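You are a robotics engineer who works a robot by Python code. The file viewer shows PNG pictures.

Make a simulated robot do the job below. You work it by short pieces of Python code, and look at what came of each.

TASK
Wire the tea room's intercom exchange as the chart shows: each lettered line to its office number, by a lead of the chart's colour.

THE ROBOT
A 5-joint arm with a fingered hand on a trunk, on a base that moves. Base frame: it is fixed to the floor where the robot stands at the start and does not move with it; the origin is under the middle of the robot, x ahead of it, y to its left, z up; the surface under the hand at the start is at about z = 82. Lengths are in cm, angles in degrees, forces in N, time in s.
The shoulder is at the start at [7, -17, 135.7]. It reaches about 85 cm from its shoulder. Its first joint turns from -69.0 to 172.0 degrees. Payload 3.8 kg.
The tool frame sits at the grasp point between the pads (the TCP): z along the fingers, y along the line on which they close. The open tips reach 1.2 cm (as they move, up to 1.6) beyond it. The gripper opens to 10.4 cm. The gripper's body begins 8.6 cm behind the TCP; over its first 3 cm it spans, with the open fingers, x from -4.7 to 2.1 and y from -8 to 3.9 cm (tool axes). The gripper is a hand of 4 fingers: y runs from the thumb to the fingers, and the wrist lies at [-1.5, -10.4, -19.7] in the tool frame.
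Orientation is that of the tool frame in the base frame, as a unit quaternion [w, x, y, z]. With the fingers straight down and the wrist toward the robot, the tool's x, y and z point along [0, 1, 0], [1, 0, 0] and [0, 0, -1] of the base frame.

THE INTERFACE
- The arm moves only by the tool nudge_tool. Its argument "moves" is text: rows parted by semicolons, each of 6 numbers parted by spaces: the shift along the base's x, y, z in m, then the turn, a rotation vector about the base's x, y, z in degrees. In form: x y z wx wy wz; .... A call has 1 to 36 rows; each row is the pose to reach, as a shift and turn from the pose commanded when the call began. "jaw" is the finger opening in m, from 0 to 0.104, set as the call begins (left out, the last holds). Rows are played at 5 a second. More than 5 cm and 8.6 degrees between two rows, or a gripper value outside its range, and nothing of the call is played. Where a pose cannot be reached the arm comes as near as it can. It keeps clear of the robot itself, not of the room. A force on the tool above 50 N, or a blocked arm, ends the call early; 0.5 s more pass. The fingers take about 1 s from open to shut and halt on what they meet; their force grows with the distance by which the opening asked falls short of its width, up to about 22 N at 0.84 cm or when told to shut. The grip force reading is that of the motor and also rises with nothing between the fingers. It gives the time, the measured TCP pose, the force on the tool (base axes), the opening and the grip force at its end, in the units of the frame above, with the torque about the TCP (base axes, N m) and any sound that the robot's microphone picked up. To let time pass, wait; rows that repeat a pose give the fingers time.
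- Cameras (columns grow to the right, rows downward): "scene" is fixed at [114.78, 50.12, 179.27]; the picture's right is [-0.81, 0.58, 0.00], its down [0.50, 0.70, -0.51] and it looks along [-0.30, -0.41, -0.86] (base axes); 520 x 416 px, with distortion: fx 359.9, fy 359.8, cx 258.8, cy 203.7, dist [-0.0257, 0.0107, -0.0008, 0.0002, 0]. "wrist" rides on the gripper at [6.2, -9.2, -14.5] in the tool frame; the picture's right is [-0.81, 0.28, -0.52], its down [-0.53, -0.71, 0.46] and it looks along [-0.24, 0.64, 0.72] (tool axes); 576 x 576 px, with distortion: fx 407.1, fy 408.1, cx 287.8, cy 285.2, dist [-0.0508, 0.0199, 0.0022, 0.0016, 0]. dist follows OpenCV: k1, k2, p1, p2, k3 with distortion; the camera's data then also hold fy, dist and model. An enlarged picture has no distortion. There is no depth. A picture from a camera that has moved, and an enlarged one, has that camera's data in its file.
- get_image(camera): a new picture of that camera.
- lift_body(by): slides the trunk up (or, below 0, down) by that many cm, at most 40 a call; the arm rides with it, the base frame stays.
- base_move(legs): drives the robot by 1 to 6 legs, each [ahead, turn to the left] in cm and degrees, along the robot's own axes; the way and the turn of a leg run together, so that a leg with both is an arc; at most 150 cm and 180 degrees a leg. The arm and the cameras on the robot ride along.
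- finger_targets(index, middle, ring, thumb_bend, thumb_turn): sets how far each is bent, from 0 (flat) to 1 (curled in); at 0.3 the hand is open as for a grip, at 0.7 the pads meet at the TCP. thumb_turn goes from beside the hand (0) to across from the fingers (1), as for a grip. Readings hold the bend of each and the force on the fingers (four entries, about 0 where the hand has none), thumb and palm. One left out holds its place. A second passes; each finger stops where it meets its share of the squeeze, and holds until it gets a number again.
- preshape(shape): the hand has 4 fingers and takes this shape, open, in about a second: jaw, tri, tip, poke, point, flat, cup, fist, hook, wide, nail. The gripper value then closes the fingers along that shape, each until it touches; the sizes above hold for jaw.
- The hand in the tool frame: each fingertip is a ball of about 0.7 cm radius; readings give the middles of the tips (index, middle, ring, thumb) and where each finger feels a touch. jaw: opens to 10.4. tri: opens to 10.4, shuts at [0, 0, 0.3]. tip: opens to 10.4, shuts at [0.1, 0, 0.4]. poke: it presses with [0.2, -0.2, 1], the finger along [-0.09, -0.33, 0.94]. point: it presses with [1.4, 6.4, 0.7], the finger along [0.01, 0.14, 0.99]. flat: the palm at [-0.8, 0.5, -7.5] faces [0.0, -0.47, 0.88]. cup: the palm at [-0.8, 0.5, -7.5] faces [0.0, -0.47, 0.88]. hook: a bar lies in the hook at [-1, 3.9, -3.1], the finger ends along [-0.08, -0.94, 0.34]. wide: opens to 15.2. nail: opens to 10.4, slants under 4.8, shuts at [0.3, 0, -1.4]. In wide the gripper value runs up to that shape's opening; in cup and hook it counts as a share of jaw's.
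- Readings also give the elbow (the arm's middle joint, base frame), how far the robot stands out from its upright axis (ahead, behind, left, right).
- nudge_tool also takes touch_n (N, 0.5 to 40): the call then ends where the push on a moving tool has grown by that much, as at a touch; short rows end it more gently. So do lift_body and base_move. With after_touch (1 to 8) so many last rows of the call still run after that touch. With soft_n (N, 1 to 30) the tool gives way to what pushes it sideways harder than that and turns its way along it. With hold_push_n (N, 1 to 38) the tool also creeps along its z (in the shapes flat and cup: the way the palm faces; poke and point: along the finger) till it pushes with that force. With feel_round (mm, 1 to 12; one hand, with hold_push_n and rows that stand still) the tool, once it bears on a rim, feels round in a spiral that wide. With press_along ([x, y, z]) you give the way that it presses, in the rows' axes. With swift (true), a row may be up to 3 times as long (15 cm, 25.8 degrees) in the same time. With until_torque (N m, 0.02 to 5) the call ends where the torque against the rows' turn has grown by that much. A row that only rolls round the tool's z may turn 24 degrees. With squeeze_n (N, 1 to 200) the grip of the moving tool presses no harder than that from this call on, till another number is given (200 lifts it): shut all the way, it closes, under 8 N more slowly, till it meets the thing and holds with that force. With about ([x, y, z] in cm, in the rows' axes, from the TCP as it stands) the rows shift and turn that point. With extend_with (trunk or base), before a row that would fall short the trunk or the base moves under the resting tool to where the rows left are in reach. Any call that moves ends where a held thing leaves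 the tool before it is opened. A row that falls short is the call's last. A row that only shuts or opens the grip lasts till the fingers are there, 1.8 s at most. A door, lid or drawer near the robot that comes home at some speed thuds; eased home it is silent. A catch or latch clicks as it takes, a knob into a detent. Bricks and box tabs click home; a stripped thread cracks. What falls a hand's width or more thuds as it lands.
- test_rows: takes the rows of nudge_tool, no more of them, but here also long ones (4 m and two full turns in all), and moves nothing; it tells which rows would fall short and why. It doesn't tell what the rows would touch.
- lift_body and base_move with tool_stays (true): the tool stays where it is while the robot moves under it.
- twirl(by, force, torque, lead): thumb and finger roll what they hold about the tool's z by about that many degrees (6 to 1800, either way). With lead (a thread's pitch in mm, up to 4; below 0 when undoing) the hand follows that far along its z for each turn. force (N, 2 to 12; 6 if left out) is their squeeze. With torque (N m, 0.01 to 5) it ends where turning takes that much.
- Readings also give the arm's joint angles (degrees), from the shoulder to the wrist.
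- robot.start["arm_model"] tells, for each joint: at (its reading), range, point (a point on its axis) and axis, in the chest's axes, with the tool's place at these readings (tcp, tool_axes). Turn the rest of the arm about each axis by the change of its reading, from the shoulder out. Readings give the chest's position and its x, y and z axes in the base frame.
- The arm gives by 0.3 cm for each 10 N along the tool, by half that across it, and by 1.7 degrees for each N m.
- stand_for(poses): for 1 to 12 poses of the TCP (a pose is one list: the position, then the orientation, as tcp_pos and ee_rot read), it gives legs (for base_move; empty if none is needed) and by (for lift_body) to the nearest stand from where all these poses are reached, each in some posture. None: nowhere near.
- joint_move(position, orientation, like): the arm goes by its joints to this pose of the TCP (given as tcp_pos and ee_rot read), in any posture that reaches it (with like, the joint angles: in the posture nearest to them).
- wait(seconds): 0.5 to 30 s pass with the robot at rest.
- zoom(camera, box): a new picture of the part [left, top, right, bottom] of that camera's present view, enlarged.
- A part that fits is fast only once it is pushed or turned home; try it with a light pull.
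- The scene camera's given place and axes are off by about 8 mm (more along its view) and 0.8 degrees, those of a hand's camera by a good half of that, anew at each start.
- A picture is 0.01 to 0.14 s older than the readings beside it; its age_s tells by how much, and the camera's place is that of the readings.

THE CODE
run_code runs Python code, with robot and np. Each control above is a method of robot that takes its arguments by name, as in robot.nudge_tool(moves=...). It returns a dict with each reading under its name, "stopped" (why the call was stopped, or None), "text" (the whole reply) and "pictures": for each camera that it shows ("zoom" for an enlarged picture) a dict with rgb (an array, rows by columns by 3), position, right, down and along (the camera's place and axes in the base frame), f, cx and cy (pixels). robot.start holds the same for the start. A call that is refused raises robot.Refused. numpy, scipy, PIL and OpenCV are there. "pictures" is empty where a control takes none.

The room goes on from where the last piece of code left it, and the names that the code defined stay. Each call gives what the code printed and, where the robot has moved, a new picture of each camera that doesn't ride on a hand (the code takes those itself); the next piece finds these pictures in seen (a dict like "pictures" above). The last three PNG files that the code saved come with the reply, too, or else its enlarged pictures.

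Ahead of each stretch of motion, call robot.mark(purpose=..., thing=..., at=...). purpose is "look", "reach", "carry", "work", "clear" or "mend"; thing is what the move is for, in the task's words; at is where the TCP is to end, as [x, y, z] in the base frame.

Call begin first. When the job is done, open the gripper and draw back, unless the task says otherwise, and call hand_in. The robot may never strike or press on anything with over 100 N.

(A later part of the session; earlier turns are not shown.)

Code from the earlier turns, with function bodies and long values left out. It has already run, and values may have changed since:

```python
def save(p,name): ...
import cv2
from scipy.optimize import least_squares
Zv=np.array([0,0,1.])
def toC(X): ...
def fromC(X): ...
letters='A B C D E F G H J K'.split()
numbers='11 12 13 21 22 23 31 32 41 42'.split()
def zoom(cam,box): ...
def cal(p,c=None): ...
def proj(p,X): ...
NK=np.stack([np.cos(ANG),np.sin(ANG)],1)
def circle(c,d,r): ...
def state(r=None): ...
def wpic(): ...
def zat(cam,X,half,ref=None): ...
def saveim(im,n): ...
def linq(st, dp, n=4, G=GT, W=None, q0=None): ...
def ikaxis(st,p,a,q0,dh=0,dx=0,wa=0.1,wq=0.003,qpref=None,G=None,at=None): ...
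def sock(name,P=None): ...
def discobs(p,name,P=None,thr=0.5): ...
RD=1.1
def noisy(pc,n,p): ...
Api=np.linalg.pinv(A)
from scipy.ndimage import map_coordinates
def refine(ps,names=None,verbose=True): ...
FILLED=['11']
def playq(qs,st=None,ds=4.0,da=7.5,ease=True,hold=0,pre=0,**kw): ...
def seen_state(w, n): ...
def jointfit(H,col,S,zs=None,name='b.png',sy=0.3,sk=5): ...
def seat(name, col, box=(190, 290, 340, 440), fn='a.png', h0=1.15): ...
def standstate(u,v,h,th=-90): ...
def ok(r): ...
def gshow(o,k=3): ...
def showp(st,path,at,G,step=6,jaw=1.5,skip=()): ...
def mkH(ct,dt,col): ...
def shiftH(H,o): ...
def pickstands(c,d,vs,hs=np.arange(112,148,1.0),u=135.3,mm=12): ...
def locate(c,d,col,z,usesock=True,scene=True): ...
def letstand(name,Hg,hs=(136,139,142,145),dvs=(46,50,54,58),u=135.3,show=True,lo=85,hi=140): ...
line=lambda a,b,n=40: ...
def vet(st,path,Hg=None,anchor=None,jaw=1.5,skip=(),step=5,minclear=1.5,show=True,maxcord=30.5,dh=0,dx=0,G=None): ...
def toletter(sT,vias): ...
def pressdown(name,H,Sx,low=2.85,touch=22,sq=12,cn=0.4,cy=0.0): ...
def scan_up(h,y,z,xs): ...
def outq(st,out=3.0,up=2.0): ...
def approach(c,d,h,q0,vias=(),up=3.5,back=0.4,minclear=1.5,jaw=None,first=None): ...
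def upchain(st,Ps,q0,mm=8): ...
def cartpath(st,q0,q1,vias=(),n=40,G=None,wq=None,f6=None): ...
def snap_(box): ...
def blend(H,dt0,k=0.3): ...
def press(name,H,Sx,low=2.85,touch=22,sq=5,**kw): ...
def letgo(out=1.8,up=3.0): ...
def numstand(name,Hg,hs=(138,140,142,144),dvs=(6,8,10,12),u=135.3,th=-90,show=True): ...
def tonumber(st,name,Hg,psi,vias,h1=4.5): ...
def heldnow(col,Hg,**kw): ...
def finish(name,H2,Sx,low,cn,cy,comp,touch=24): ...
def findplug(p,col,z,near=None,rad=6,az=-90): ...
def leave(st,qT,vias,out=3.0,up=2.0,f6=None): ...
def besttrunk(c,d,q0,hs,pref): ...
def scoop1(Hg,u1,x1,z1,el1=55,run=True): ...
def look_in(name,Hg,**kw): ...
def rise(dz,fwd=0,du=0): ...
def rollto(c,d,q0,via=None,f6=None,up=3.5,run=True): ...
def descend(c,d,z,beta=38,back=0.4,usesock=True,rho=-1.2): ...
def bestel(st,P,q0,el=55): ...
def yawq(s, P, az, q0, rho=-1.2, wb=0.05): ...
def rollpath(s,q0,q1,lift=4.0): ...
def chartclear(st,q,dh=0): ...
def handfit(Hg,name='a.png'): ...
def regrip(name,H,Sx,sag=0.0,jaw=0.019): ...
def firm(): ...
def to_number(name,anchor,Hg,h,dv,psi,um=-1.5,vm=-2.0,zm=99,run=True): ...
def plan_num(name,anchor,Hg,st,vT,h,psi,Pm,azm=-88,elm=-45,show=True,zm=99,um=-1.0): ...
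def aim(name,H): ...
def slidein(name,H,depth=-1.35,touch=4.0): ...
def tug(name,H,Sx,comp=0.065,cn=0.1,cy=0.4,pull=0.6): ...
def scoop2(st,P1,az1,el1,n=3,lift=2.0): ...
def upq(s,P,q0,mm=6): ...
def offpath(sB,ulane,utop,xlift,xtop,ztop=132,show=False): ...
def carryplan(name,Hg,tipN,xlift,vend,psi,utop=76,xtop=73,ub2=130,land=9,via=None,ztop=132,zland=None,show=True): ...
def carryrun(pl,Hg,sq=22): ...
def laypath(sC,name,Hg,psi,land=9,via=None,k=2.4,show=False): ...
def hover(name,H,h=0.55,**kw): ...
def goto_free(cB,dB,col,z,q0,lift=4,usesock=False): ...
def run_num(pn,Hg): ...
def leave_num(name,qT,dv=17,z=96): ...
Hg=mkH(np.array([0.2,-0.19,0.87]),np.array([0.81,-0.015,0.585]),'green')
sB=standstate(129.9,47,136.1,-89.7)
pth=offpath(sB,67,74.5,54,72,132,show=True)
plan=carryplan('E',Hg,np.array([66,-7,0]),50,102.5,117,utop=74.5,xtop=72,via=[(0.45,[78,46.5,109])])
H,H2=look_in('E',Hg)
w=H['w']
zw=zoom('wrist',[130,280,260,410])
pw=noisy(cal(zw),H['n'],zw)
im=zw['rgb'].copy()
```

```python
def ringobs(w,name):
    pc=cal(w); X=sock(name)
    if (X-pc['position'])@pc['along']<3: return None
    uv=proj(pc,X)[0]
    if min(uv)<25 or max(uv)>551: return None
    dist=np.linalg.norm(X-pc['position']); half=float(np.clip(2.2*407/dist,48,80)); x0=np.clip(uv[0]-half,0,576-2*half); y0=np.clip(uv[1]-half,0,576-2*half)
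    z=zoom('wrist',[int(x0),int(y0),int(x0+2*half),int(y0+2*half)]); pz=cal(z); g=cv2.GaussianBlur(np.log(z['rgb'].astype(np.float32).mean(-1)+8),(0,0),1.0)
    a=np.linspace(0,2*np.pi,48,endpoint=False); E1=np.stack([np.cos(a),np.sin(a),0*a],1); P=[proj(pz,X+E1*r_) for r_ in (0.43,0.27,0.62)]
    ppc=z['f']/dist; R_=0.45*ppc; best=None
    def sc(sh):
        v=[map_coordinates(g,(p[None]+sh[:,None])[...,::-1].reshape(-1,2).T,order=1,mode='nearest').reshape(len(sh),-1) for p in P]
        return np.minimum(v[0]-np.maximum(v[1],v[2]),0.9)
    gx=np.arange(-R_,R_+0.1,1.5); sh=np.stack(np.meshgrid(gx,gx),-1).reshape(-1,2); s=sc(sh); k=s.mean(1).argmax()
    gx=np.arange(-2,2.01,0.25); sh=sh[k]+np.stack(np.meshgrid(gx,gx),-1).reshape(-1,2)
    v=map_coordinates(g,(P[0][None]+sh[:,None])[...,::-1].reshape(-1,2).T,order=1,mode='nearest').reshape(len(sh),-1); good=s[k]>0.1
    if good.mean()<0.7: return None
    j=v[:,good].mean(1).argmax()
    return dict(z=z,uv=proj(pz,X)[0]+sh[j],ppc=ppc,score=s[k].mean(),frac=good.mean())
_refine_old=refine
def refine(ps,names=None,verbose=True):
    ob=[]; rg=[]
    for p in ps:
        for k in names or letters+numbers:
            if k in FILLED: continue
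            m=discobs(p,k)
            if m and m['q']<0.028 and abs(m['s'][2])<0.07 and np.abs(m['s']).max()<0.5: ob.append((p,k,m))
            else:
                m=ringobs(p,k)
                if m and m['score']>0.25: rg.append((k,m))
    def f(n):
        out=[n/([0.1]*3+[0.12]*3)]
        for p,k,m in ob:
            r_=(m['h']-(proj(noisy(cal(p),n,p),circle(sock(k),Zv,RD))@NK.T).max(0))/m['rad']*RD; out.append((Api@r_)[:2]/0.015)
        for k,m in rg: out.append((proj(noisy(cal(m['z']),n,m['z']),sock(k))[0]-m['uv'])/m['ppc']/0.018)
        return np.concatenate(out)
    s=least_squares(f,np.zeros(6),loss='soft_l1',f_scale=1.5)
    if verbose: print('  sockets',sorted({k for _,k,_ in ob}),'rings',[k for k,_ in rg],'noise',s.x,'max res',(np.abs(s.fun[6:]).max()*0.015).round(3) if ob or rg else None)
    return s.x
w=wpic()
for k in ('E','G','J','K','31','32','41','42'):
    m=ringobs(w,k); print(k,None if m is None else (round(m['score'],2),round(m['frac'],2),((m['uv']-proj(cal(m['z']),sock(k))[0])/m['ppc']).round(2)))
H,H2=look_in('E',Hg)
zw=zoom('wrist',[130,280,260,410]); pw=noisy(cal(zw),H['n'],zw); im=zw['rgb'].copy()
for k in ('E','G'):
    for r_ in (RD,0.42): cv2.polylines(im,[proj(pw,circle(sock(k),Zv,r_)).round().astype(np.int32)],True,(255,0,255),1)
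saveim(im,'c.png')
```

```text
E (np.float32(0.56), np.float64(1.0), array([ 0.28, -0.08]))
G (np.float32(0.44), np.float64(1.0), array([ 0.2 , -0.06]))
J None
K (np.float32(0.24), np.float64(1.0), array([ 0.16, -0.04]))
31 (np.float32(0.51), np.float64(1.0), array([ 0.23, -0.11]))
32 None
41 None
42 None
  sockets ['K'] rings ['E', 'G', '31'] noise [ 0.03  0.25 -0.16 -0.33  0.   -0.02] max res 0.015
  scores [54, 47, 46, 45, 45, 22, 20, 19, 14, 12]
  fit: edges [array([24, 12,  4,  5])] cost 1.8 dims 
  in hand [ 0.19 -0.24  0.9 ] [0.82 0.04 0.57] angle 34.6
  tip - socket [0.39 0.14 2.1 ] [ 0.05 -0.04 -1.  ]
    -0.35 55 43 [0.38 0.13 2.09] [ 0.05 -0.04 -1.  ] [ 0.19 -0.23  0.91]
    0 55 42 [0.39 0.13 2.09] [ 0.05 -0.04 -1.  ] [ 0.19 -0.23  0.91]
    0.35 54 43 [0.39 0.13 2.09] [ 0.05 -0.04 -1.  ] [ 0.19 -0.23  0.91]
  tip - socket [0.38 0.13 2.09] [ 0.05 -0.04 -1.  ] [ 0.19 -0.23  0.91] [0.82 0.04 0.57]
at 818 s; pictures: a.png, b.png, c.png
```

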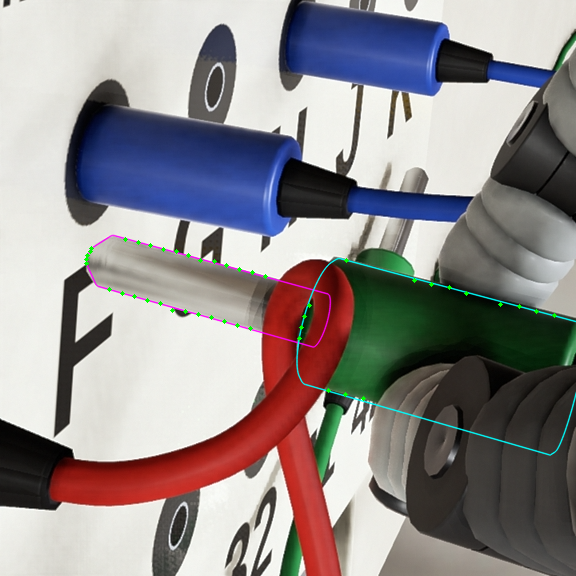

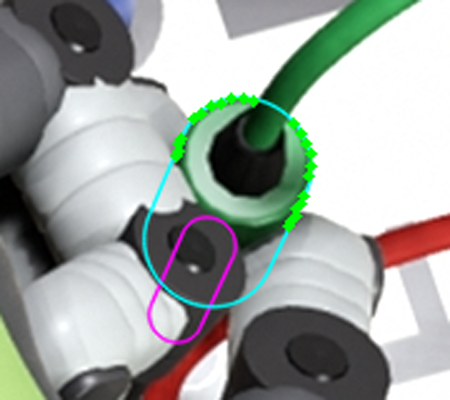

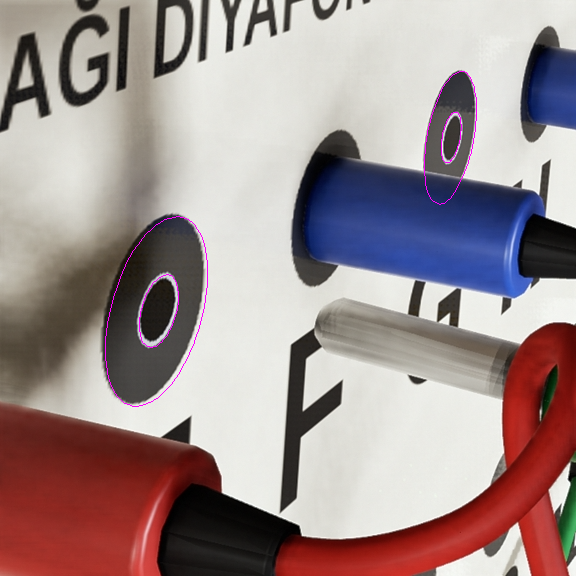

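```python
robot.mark(purpose='work',thing='green lead, plug into line E',at=list(np.round(sock('E')+Zv*3.5,1)))
H,H2=hover('E',H2); aim('E',H2)
```

```text
path [-10.  41.  98. -34. -23.] [-10.  40.  96. -32. -23.] err 0.0 margin 46
[3] t=818.7 stop=None tcpC=[82.27 51.24 92.71] F=[0.5, 0.2, 0.0] M=[0.01, -0.01, -0.01] w=0.89 g=9.1 q=[ -9.2  39.7  96.3 -32.4 -24. ] base=[129.4 101.3 -90.  136.3]
   ['finger forces: [8.4, 0.1, 0.0, 0.0, 8.2, 0.0]', 'touch: [[-0.04, 0.62, 0.4], -, -, [-0.12, -0.84, 0.41]]']
   miss [-0.21 -0.26  0.13] [0.44 0.26 0.07]
  sockets ['K'] rings ['G'] noise [ 0.07  0.11 -0.07 -0.25  0.05  0.11] max res 0.034
  scores [77, 77, 77, 76, 36, 34, 33, 31, 21, 19]
  fit: edges [array([28, 10, 15,  5])] cost 2.2 dims 
  in hand [ 0.1  -0.27  0.85] [ 0.81 -0.06  0.58] angle 35.4
  tip - socket [-0.28  0.16  0.78] [-0.07  0.08 -0.99]
    -0.35 73 41 [-0.27  0.14  0.77] [-0.06  0.08 -1.  ] [ 0.08 -0.3   0.87]
    0 73 41 [-0.27  0.13  0.77] [-0.06  0.07 -1.  ] [ 0.08 -0.3   0.88]
    0.35 73 36 [-0.3   0.1   0.76] [-0.06  0.08 -1.  ] [ 0.07 -0.27  0.91]
  tip - socket [-0.27  0.13  0.77] [-0.06  0.07 -1.  ] [ 0.08 -0.3   0.88] [ 0.82 -0.05  0.57]
at 819 s; pictures: scene, a.png, b.png, c.png
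```

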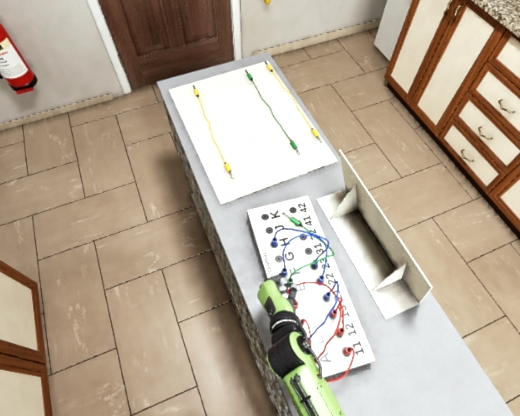

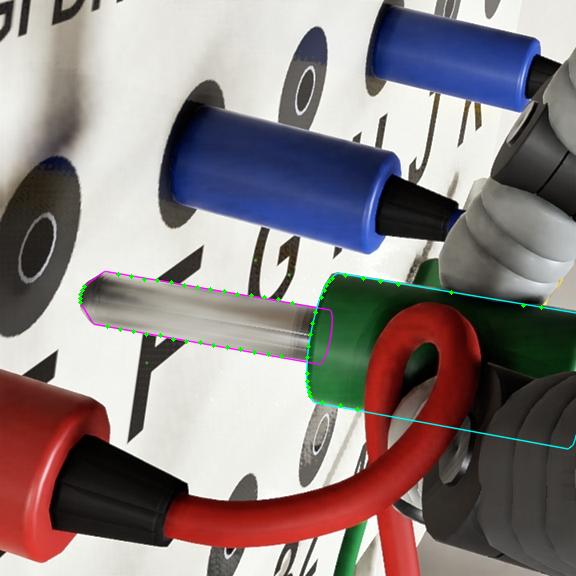

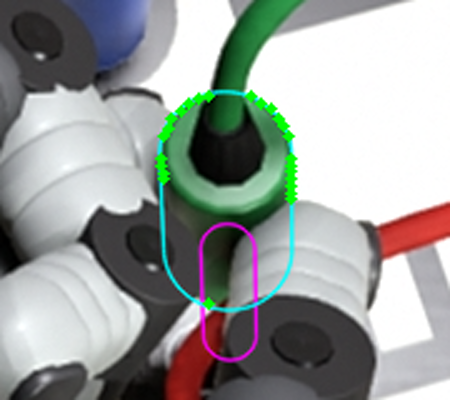

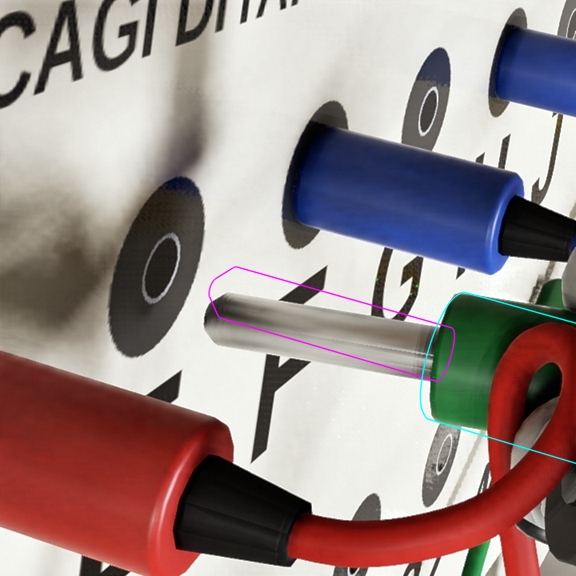

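```python
w=wpic()
for k in ('E','G','K','31'):
    m=ringobs(w,k); print(k,None if m is None else (round(m['score'],2),round(m['frac'],2),((m['uv']-proj(noisy(cal(m['z']),H['n'],m['z']),sock(k))[0])/m['ppc']).round(2)))
zw=zoom('wrist',[130,280,260,410]); pw=noisy(cal(zw),H['n'],zw); im=zw['rgb'].copy()
for k in ('E','G'):
    for r_ in (RD,0.42): cv2.polylines(im,[proj(pw,circle(sock(k),Zv,r_)).round().astype(np.int32)],True,(255,0,255),1)
saveim(im,'c.png'); print(discobs(w,'E'),discobs(w,'K'))
```

```text
E None
G (np.float32(0.44), np.float64(1.0), array([ 0.04, -0.01]))
K (np.float32(0.19), np.float64(0.94), array([0.05, 0.04]))
31 None
{'h': array([ 198.83,  241.42,  280.98,  316.43,  347.41,  373.16,  393.08,  406.53,  413.46,  413.34,  406.21,  392.37,  371.83,  345.07,  315.08,
        280.2 ,  240.53,  196.75,  149.6 ,   99.9 ,   48.49,   -3.75,  -55.92, -107.13, -156.5 , -200.06, -240.2 , -276.22, -307.51, -333.54,
       -353.86, -368.12, -369.89, -365.12, -354.1 , -337.02, -314.17, -285.85, -252.64, -215.11, -173.8 , -129.41,  -82.8 ,  -34.77,   13.85,
         62.4 ,  110.02,  155.76]), 'rad': np.float64(21.723925887700123), 's': array([-0.27, -0.33,  0.45]), 'q': np.float64(0.1648557045962882)} {'h': array([ 303.5 ,  337.15,  365.99,  388.9 ,  405.84,  415.94,  418.93,  414.74,  403.46,  385.34,  360.66,  329.82,  293.33,  251.9 ,  206.15,
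        156.88,  104.92,   51.17,   -3.45,  -57.92, -111.4 , -162.97, -211.75, -256.85, -297.5 , -332.53, -361.46, -383.35, -398.3 , -406.23,
       -407.21, -401.06, -388.06, -368.4 , -342.45, -310.63, -273.5 , -231.62, -185.78, -136.75,  -85.39,  -32.56,   20.83,   73.92,  125.75,
        175.45,  222.18,  265.11]), 'rad': np.float64(10.942138799042501), 's': array([-0.03,  0.05, -0.05]), 'q': np.float64(0.022503506189845757)}
at 819 s; pictures: c.png
```

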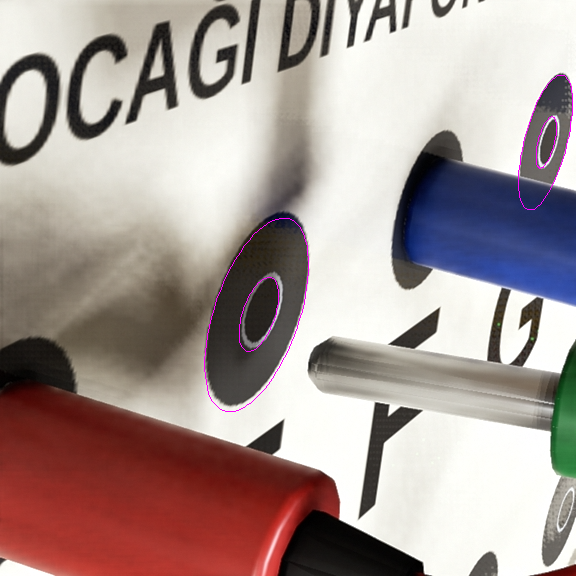

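```python
H,H2=hover('E',H2,h=0.5); aim('E',H2)
```

```text
path [-12.  42.  95. -24. -18.] [-12.  42.  95. -23. -18.] err 0.0 margin 49
[3] t=819.6 stop=None tcpC=[82.35 51.49 92.7 ] F=[-0.2, 0.3, 0.4] M=[-0.01, -0.01, 0.02] w=0.89 g=9.1 q=[-12.   42.1  94.9 -23.6 -18.2] base=[129.4 101.3 -90.  136.3]
   ['finger forces: [8.4, 0.0, 0.0, 0.0, 8.2, 0.1]', 'touch: [[0.02, 0.61, 0.47], -, -, [-0.21, -0.8, 0.41]]']
   miss [-0.15 -0.04  0.25] [ 0.13  0.06 -0.1 ]
  sockets [] rings ['G', '31'] noise [ 0.05  0.14 -0.11  0.03 -0.03 -0.04] max res 0.008
  scores [71, 71, 71, 61, 37, 35, 31, 29, 28, 19]
  fit: edges [array([28,  8, 15,  5])] cost 2.8 dims 
  in hand [ 0.09 -0.3   0.8 ] [ 0.81 -0.07  0.58] angle 35.9
  tip - socket [-0.04  0.11  0.64] [-0.02  0.01 -1.  ]
    -0.35 73 35 [-0.06  0.06  0.62] [-0.02  0.02 -1.  ] [ 0.07 -0.28  0.88]
    0 71 39 [-0.06  0.04  0.62] [-0.01  0.02 -1.  ] [ 0.06 -0.27  0.9 ]
    0.35 71 40 [-0.07  0.04  0.61] [-0.01  0.02 -1.  ] [ 0.06 -0.27  0.9 ]
  tip - socket [-0.07  0.04  0.61] [-0.01  0.02 -1.  ] [ 0.06 -0.27  0.9 ] [ 0.81 -0.07  0.58]
at 820 s; pictures: scene, a.png, b.png, c.png
```

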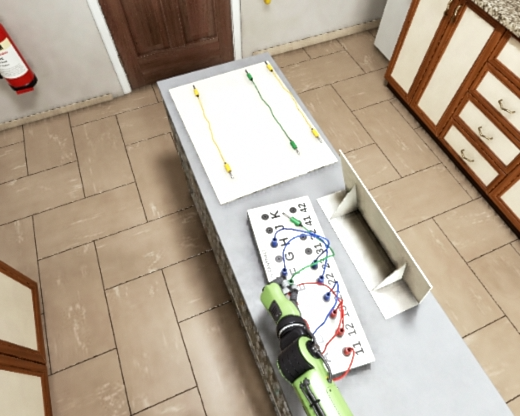

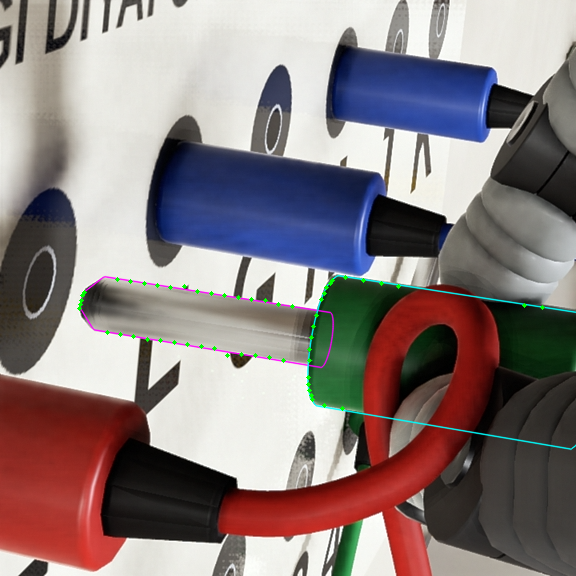

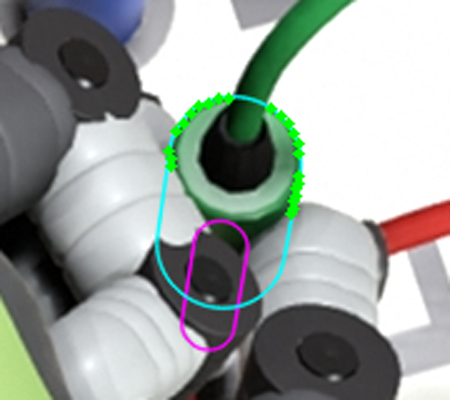

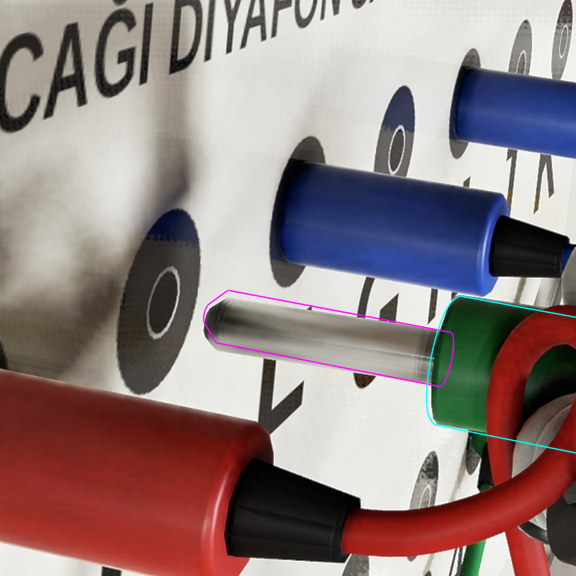

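```python
Sx=slidein('E',H2,depth=-1.25,touch=3.5)
```

```text
path [-13.  43.  94. -21. -17.] [-12.  40.  91. -18. -20.] err 0.0 margin 50
[8] t=821.2 stop=stopped in row 5: the force on the tool changed by as much as was asked; the commanded pose now lies on the row's line, as far along as the tool got tcpC=[82.4  51.59 91.94] F=[1.0, -0.1, 1.4] M=[-0.01, -0.03, 0.03] w=0.81 g=15.6 q=[-12.6  41.9  93.4 -20.3 -17.9] base=[129.4 101.3 -90.  136.3]
   ['finger forces: [13.7, 0.0, 0.0, 0.0, 12.9, 0.0]', 'touch: [[0.13, 0.53, 0.44], -, -, [-0.24, -0.77, 0.42]]', "stopped in row 5: the force on the tool changed by as much as was asked; the commanded pose now lies on the row's line, as far along as the tool got"]
[[0.34, 0.94, 0.38], [-0.73, -0.13, -5.82], [-2.47, -0.38, -6.57], [-0.31, -1.23, 0.22]]
  sockets [] rings ['E', 'G', '31'] noise [ 0.    0.17 -0.07 -0.01 -0.05  0.17] max res 0.024
  gap nan pinch - socket [0.63 0.22 4.66]
at 821 s; pictures: scene, a.png
```

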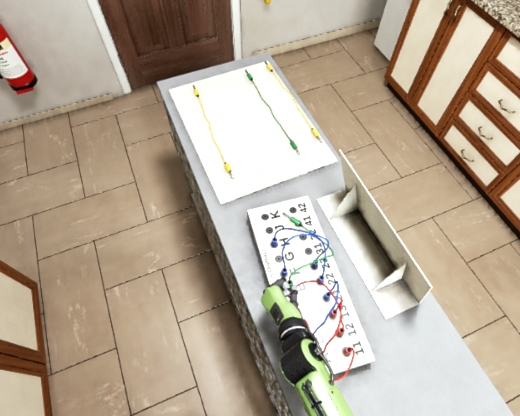

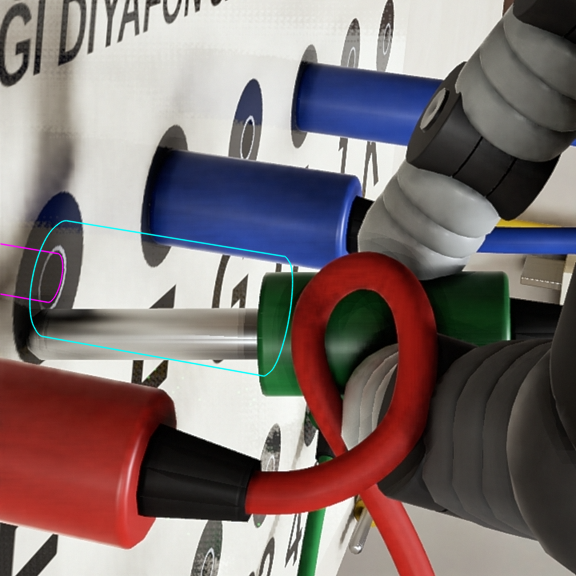

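```python
dt0=H2['dt']+np.array([0,-0.15,0.03]); Hn=dict(ct=H2['ct']+np.array([0,0.0,0]),dt=dt0/np.linalg.norm(dt0),col='green')
def look_in(name,Hg,sk=4,**kw):
    S=sock(name); H=heldnow(Hg['col'],Hg,sk=sk,**kw); print('  tip - socket',toC(H['tip']-S).round(2),toC(H['d']).round(3))
    H2=jointfit(H,Hg['col'],S,sy=0.1,sk=sk+1); H2['col']=Hg['col']; print('  tip - socket',toC(H2['tip']-S).round(2),toC(H2['d']).round(3),H2['ct'].round(2),H2['dt'].round(2))
    save(H['w'],'c.png'); return H,H2
H,H2=look_in('E',Hn,sk=14)
```

```text
sockets [] rings ['E', 'G', '31'] noise [ 0.    0.17 -0.07 -0.01 -0.05  0.17] max res 0.024
  scores [61, 60, 60, 59, 42, 38, 36, 31, 29, 24]
  fit: edges [array([28,  8, 14,  5])] cost 5.1 dims 
  in hand [ 0.08 -0.29  0.82] [ 0.82 -0.28  0.5 ] angle 31.3
  tip - socket [-0.17  1.23  0.07] [-0.06  0.22 -0.97]
    -0.35 60 30 [-0.18  1.22  0.07] [-0.06  0.23 -0.97] [ 0.08 -0.27  0.84]
    0 54 33 [-0.16  1.27  0.08] [-0.06  0.24 -0.97] [ 0.07 -0.26  0.85]
    0.35 54 34 [-0.16  1.26  0.08] [-0.06  0.24 -0.97] [ 0.07 -0.26  0.85]
  tip - socket [-0.18  1.22  0.07] [-0.06  0.23 -0.97] [ 0.08 -0.27  0.84] [ 0.82 -0.29  0.49]
at 821 s; pictures: a.png, b.png, c.png
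```

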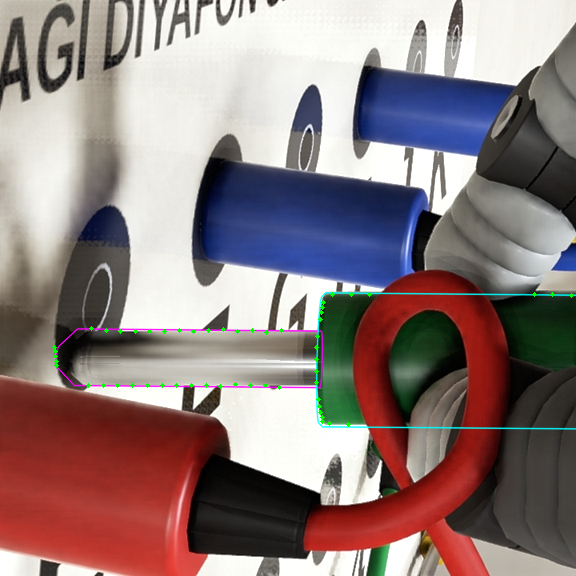

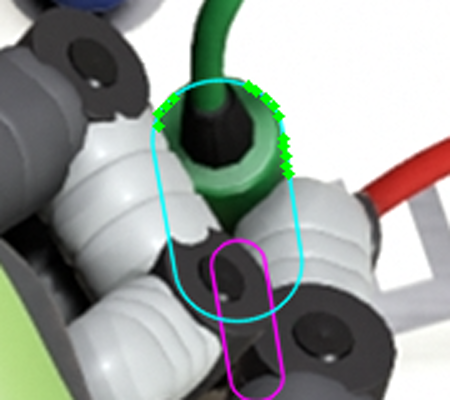

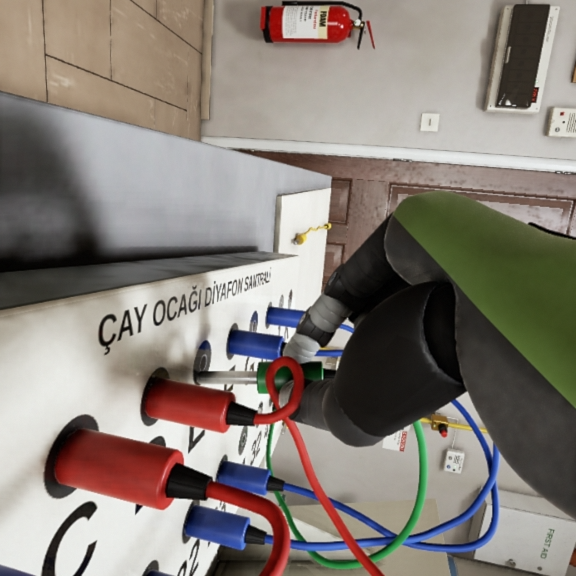

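```python
robot.mark(purpose='mend',thing='green lead, plug for line E',at=list(np.round(sock('E')+Zv*5.5,1)))
s=state(); r=playq(linq(s,[0,0,0.7],1),s,ds=0.35,ease=False,pre=1,hold=1,squeeze_n=11); print(r['fingertips']); ok(r)
Hn=dict(ct=H2['ct'],dt=(H2['dt']+np.array([0,0.1,0.04]))/np.linalg.norm(H2['dt']+np.array([0,0.1,0.04])),col='green')
H,H2=look_in('E',Hn,sk=12)
```

```text
[4] t=822.3 stop=None tcpC=[82.13 51.64 92.54] F=[-0.3, -0.9, -0.3] M=[-0.03, -0.02, 0.03] w=0.6 g=5.5 q=[-12.9  42.8  94.3 -21.  -17. ] base=[129.4 101.3 -90.  136.3]
   ['finger forces: [5.8, 0.1, 0.1, 0.1, 5.5, 0.0]', 'touch: [[0.01, 0.5, 0.54], -, -, [-0.24, -0.9, 0.44]]']
   miss [-0.3   0.1  -0.14] [-0.06  0.01 -0.13]
[[0.18, 0.89, 0.36], [-0.85, -0.32, -5.85], [-2.56, -0.56, -6.47], [-0.1, -1.45, 0.27]]
  sockets ['31'] rings ['E', 'G'] noise [ 0.1   0.18  0.   -0.02  0.14  0.21] max res 0.035
  scores [68, 68, 68, 66, 38, 36, 33, 28, 26, 24]
  fit: edges [array([28,  7, 15,  5])] cost 2.9 dims 
  in hand [ 0.07 -0.35  0.85] [ 0.81 -0.09  0.58] angle 35.9
  tip - socket [-0.19  0.27  0.56] [-0.02  0.01 -1.  ]
    -0.35 71 36 [-0.23  0.19  0.52] [-0.01  0.02 -1.  ] [ 0.03 -0.29  0.99]
    0 70 39 [-0.24  0.17  0.51] [-0.01  0.02 -1.  ] [ 0.02 -0.28  1.01]
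    0.35 70 40 [-0.24  0.17  0.51] [-0.01  0.02 -1.  ] [ 0.02 -0.28  1.01]
  tip - socket [-0.24  0.17  0.51] [-0.01  0.02 -1.  ] [ 0.02 -0.28  1.01] [ 0.82 -0.09  0.57]
at 822 s; pictures: scene, a.png, b.png, c.png
```

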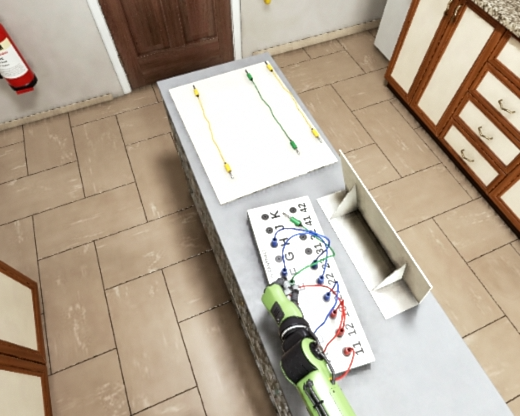

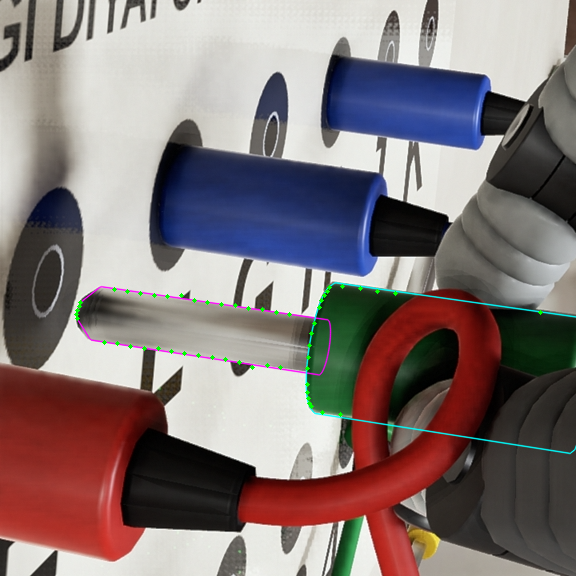

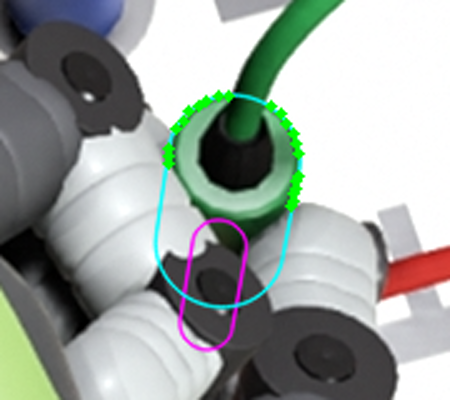

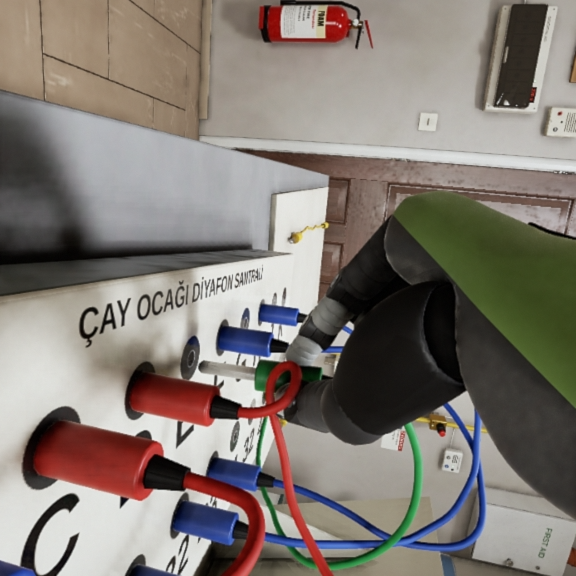

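```python
robot.mark(purpose='work',thing='green lead, plug into line E',at=list(np.round(sock('E')+Zv*3.5,1)))
def shiftto(name,H,h,**kw):
    # move the tip over the hole without turning the hand much
    st=seen_state(H['w'],H['n']); S=sock(name); q,ep,ea=ikaxis(st,S+Zv*h,H['d'],st['q'],wa=0.03,wq=0.003,G=H['Gt'],at=H['dt'])
    r=playq([q],st,ds=0.25,da=3,ease=False,**kw); print(r['fingertips']); return r
r=shiftto('E',H2,0.3); ok(r)
H,H2=look_in('E',dict(ct=H2['ct'],dt=H2['dt'],col='green'),sk=10); aim('E',H2)
```

```text
[2] t=823.0 stop=None tcpC=[82.55 51.6  92.42] F=[1.0, 0.4, 0.7] M=[0.0, 0.0, 0.04] w=0.6 g=5.4 q=[-12.6  42.1  94.1 -21.1 -17.7] base=[129.4 101.3 -90.  136.3]
   ['finger forces: [5.8, 0.0, 0.0, 0.0, 5.5, 0.1]', 'touch: [[0.05, 0.47, 0.52], -, -, [-0.13, -0.92, 0.45]]']
   miss [-0.11  0.04  0.15] [-0.08 -0.12 -0.25]
[[0.18, 0.89, 0.36], [-0.85, -0.32, -5.85], [-2.56, -0.56, -6.47], [-0.1, -1.45, 0.27]]
  sockets [] rings ['G', '31'] noise [ 0.18  0.07 -0.24  0.02 -0.08 -0.03] max res 0.011
  scores [64, 64, 64, 64, 39, 36, 36, 36, 36, 30]
  fit: edges [array([28,  7, 15,  5])] cost 4.0 dims 
  in hand [ 0.08 -0.36  0.86] [ 0.84 -0.11  0.54] angle 32.8
  tip - socket [0.23 0.34 0.33] [ 0.01  0.06 -1.  ]
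    -0.35 64 36 [0.22 0.29 0.31] [ 0.02  0.06 -1.  ] [ 0.05 -0.35  0.94]
    0 63 38 [0.22 0.28 0.3 ] [ 0.02  0.06 -1.  ] [ 0.05 -0.34  0.96]
    0.35 63 38 [0.22 0.28 0.3 ] [ 0.03  0.06 -1.  ] [ 0.05 -0.34  0.95]
  tip - socket [0.22 0.28 0.3 ] [ 0.03  0.06 -1.  ] [ 0.05 -0.34  0.96] [ 0.84 -0.11  0.53]
at 823 s; pictures: scene, a.png, b.png, c.png
```

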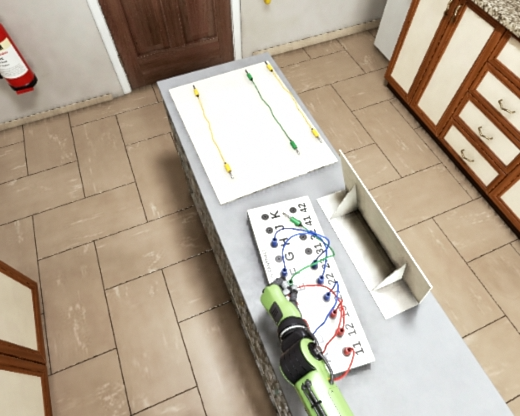

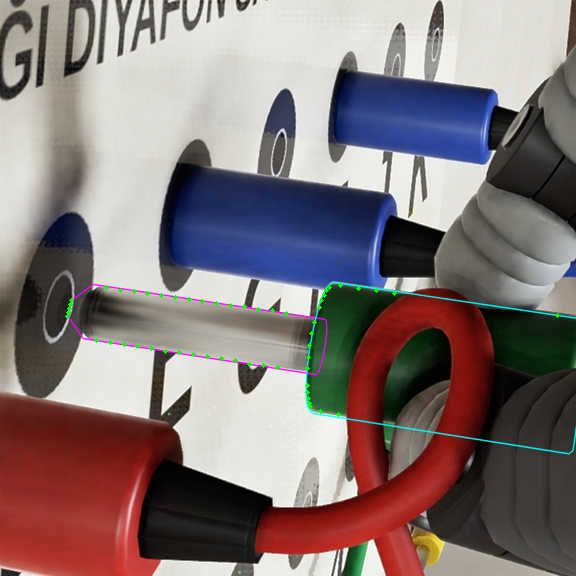

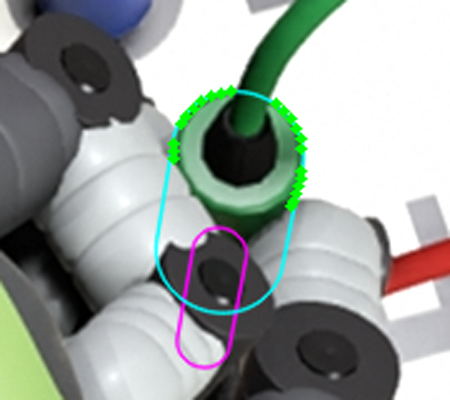

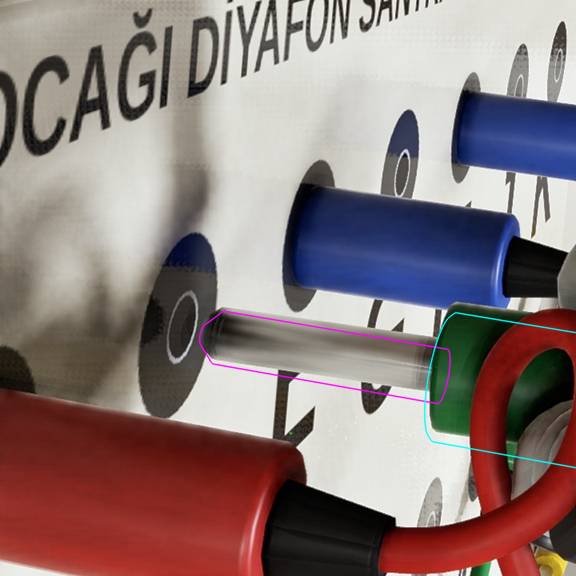

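```python
zw=zoom('wrist',(180,290,320,430)); im=cv2.resize(zw['rgb'][250:370,20:140],None,fx=4.8,fy=4.8,interpolation=cv2.INTER_CUBIC); im=(255*(im/255.)**0.55).astype(np.uint8)
H,H2=look_in('E',dict(ct=np.array([0.04,-0.3,0.96]),dt=np.array([0.815,-0.09,0.572]),col='green'),sk=10,tip=(77,310))
saveim(im,'c.png')
```

```text
sockets [] rings ['G', '31'] noise [ 0.18  0.07 -0.24  0.02 -0.08 -0.03] max res 0.011
  scores [68, 68, 67, 67, 42, 38, 37, 37, 35, 30]
  fit: edges [array([28,  6, 15,  5])] cost 2.5 dims 
  in hand [ 0.08 -0.37  0.82] [ 0.81 -0.08  0.58] angle 35.9
  tip - socket [0.12 0.12 0.35] [-0.02  0.01 -1.  ]
    -0.35 69 14 [0.1  0.08 0.33] [-0.01  0.01 -1.  ] [ 0.06 -0.34  0.88]
    0 66 38 [0.07 0.01 0.29] [-0.    0.02 -1.  ] [ 0.02 -0.31  1.  ]
    0.35 66 39 [0.08 0.01 0.3 ] [-0.    0.02 -1.  ] [ 0.02 -0.31  1.  ]
  tip - socket [0.08 0.01 0.3 ] [-0.    0.01 -1.  ] [ 0.02 -0.31  1.  ] [ 0.82 -0.08  0.57]
at 823 s; pictures: a.png, b.png, c.png
```

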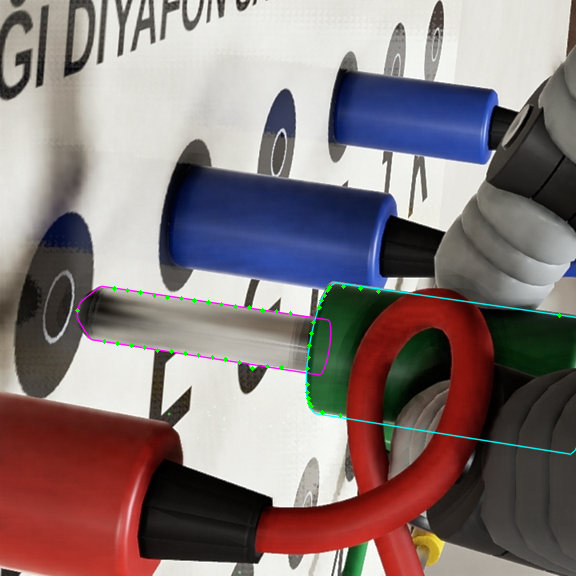

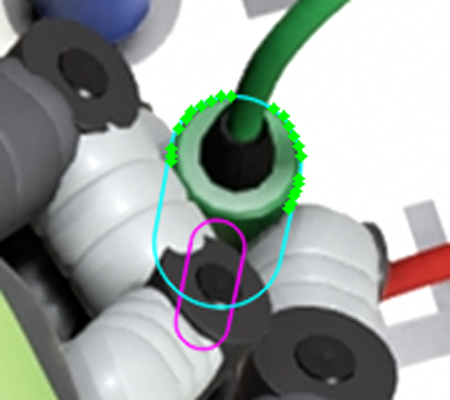

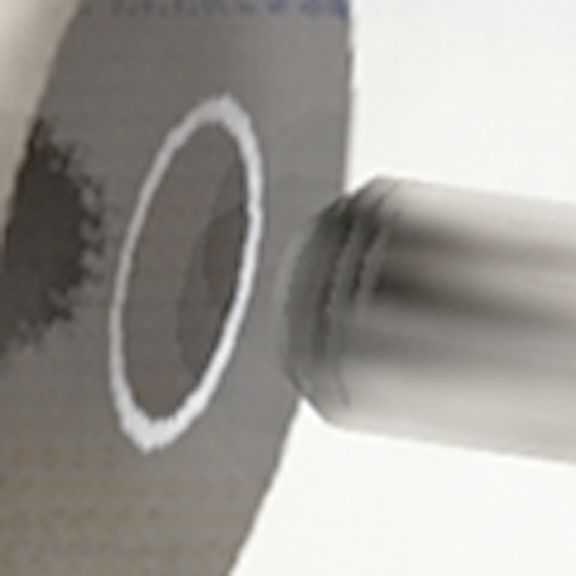

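```python
s=state(); r=playq(linq(s,fromC([-0.03,-0.02,-0.7]),1),s,ds=0.24,ease=False); print(r['fingertips'])
w=wpic(); zw=zoom('wrist',(180,290,320,430)); saveim((255*(zw['rgb']/255.)**0.7).astype(np.uint8),'a.png')
```

```text
[3] t=824.2 stop=None tcpC=[82.7  51.45 91.63] F=[0.0, -1.2, 1.7] M=[0.06, -0.03, -0.02] w=0.58 g=9.5 q=[-12.2  41.1  92.8 -20.  -18.6] base=[129.5 101.4 -90.  136.2]
   ['finger forces: [6.5, 0.0, 0.0, 0.0, 5.9, 0.0]', 'touch: [[0.01, 0.57, 0.57], -, -, [-0.13, -0.85, 0.46]]']
   miss [ 0.22 -0.    0.04] [-0.16 -0.09 -0.13]
[[0.22, 0.98, 0.37], [-0.85, -0.32, -5.85], [-2.56, -0.56, -6.47], [-0.23, -1.3, 0.29]]
at 824 s; pictures: scene, a.png
```

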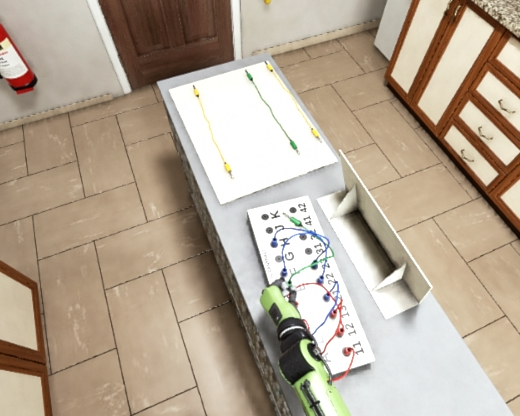

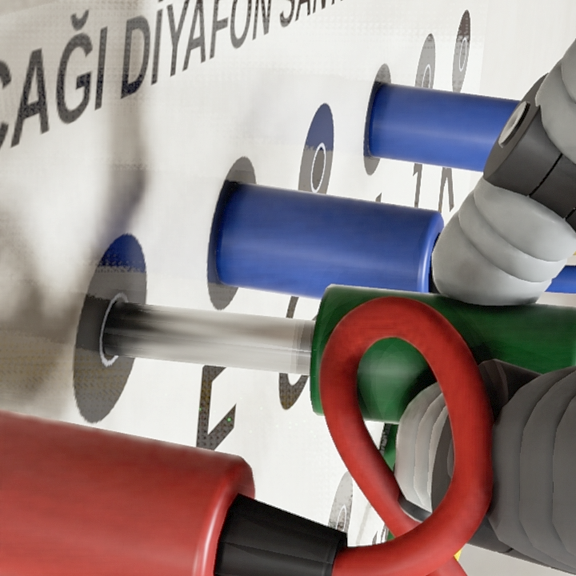

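```python
s=state(); r=playq(linq(s,fromC([-0.08,0.05,-0.72]),1),s,ds=0.2,ease=False,touch_n=4); print(r['fingertips'])
Sx=seat('E','green')
```

```text
[4] t=825.5 stop=None tcpC=[82.58 51.54 91.13] F=[1.4, -1.0, 3.8] M=[0.11, 0.0, -0.06] w=0.56 g=10.8 q=[-11.9  40.3  91.6 -19.  -19.2] base=[129.5 101.4 -90.  136.2]
   ['finger forces: [10.0, 0.0, 0.1, 0.1, 10.4, 0.0]', 'touch: [[-0.13, 0.58, 0.62], -, -, [-0.29, -0.76, 0.51]]']
   miss [-0.02 -0.06  0.31] [-0.18  0.02 -0.14]
[[0.08, 0.83, 0.29], [-0.77, -0.32, -5.87], [-2.49, -0.56, -6.59], [-0.31, -1.2, 0.26]]
  sockets [] rings ['G', '31'] noise [-0.1   0.17 -0.04  0.01 -0.02 -0.05] max res 0.004
  gap nan pinch - socket [0.87 0.05 3.78]
at 826 s; pictures: scene, a.png
```

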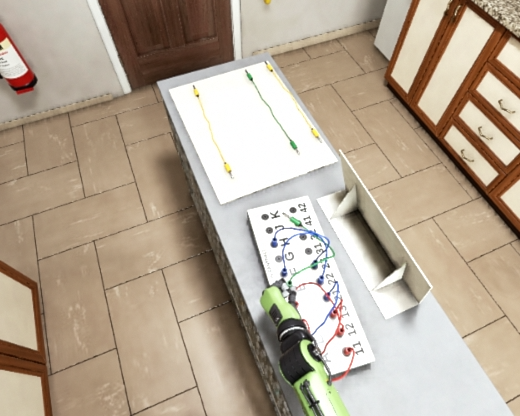

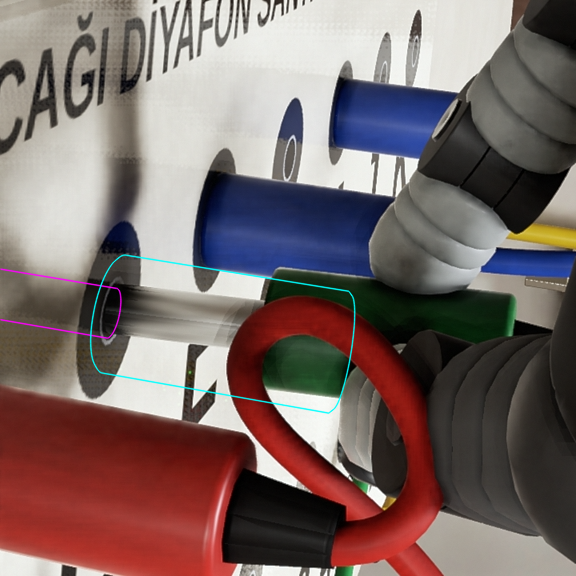

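```python
Sx['gap']=2.1
Sx=regrip('E',H2,Sx,sag=-0.1,jaw=0.021)
save(zat('scene',sock('E')+Zv*5,14),'b.png')
```

```text
path [-12.  42.  93. -20. -17.] [-13.  44.  95. -22. -15.] err 0.0 margin 49
[5] t=828.2 stop=None tcpC=[81.55 51.45 93.27] F=[-0.5, -0.7, 0.3] M=[-0.02, 0.01, -0.02] w=2.39 g=0.1 q=[-12.6  43.8  94.6 -21.9 -15.6] base=[129.4 101.4 -90.1 136.3]
   ['finger forces: [0.0, 0.0, 0.1, 0.0, 0.0, 0.0]']
   miss [-0.41 -0.11  0.05] [-0.07  0.14  0.19]
  sockets ['31'] rings ['G', 'K'] noise [ 0.21  0.16 -0.14  0.1   0.05  0.07] max res 0.013
  gap nan pinch - socket [-0.02 -0.    5.94]
at 828 s; pictures: scene, a.png, b.png
```

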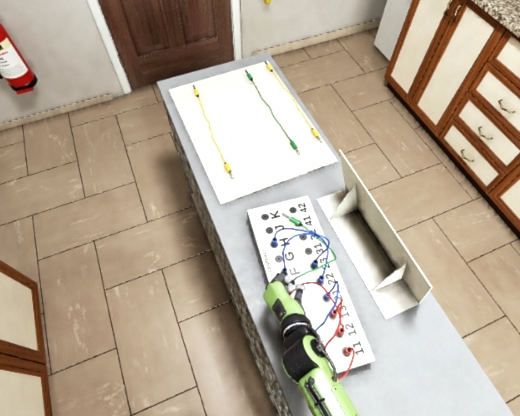

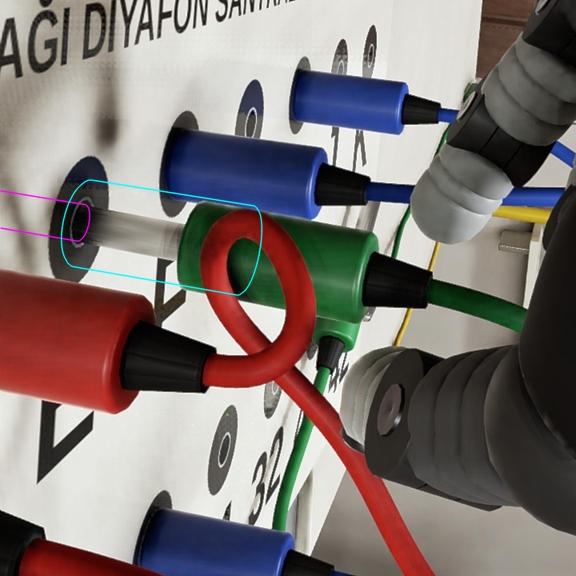

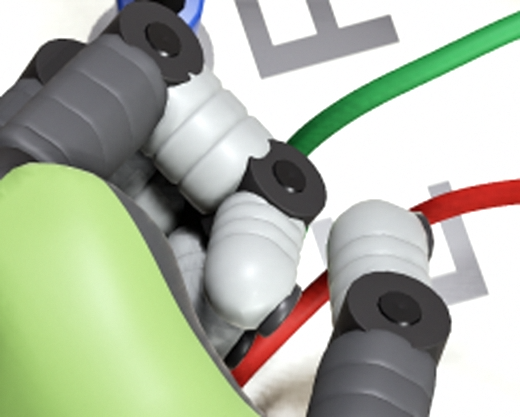

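```python
Sx['gap']=1.9
Sx=press('E',H2,Sx,low=2.35,touch=24,cn=0.05,cy=0.4)
```

```text
path [-12.  43.  94. -21. -16.] [-12.  43.  94. -21. -16.] err 0.0 margin 50
[6] t=829.9 stop=None tcpC=[81.53 51.46 92.84] F=[0.8, -0.6, 0.6] M=[0.02, 0.0, -0.04] w=0.15 g=2.7 q=[-12.4  43.4  93.9 -21.3 -16.1] base=[129.4 101.4 -90.  136.3]
   ['mean force: [0.08, -0.37, 0.4]', 'finger forces: [3.4, 0.0, 0.1, 0.0, 3.1, 0.1]', 'touch: [[0.28, 0.42, 0.46], -, -, [0.26, -0.57, 0.28]]']
   miss [-0.39 -0.11 -0.  ] [-0.12 -0.14 -0.08]
[[0.09, 0.64, 0.3], [-0.88, -0.36, -5.18], [-2.48, -0.56, -6.05], [0.05, -1.11, 0.3]]
[14] t=833.0 stop=None tcpC=[81.82 51.47 90.69] F=[-0.2, -3.2, 17.6] M=[0.01, -0.02, -0.08] w=0.03 g=4.9 q=[-11.3  40.3  88.7 -15.9 -19.3] base=[129.7 101.5 -90.  136.3]
   ['finger forces: [14.9, 0.0, 0.1, 0.0, 4.9, 0.1]', 'touch: [[0.33, 0.63, 0.58], -, -, [-0.04, -0.27, 0.23]]', 'heard: snap']
   miss [ 0.08 -0.47  1.12] [-0.75  0.24  0.03]
[[0.04, 0.84, 0.55], [-0.82, -0.29, -5.58], [-2.56, -0.51, -6.31], [-0.25, -0.79, 0.36]]
  sockets [] rings ['31'] noise [-0.03  0.06 -0.08  0.01 -0.02 -0.02] max res 0.002
  gap -0.1 pinch - socket [-0.01 -0.1   3.28]
  force back,y -1.4 2.9 offset back,y -0.07 0.08
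at 833 s; pictures: scene, a.png
```

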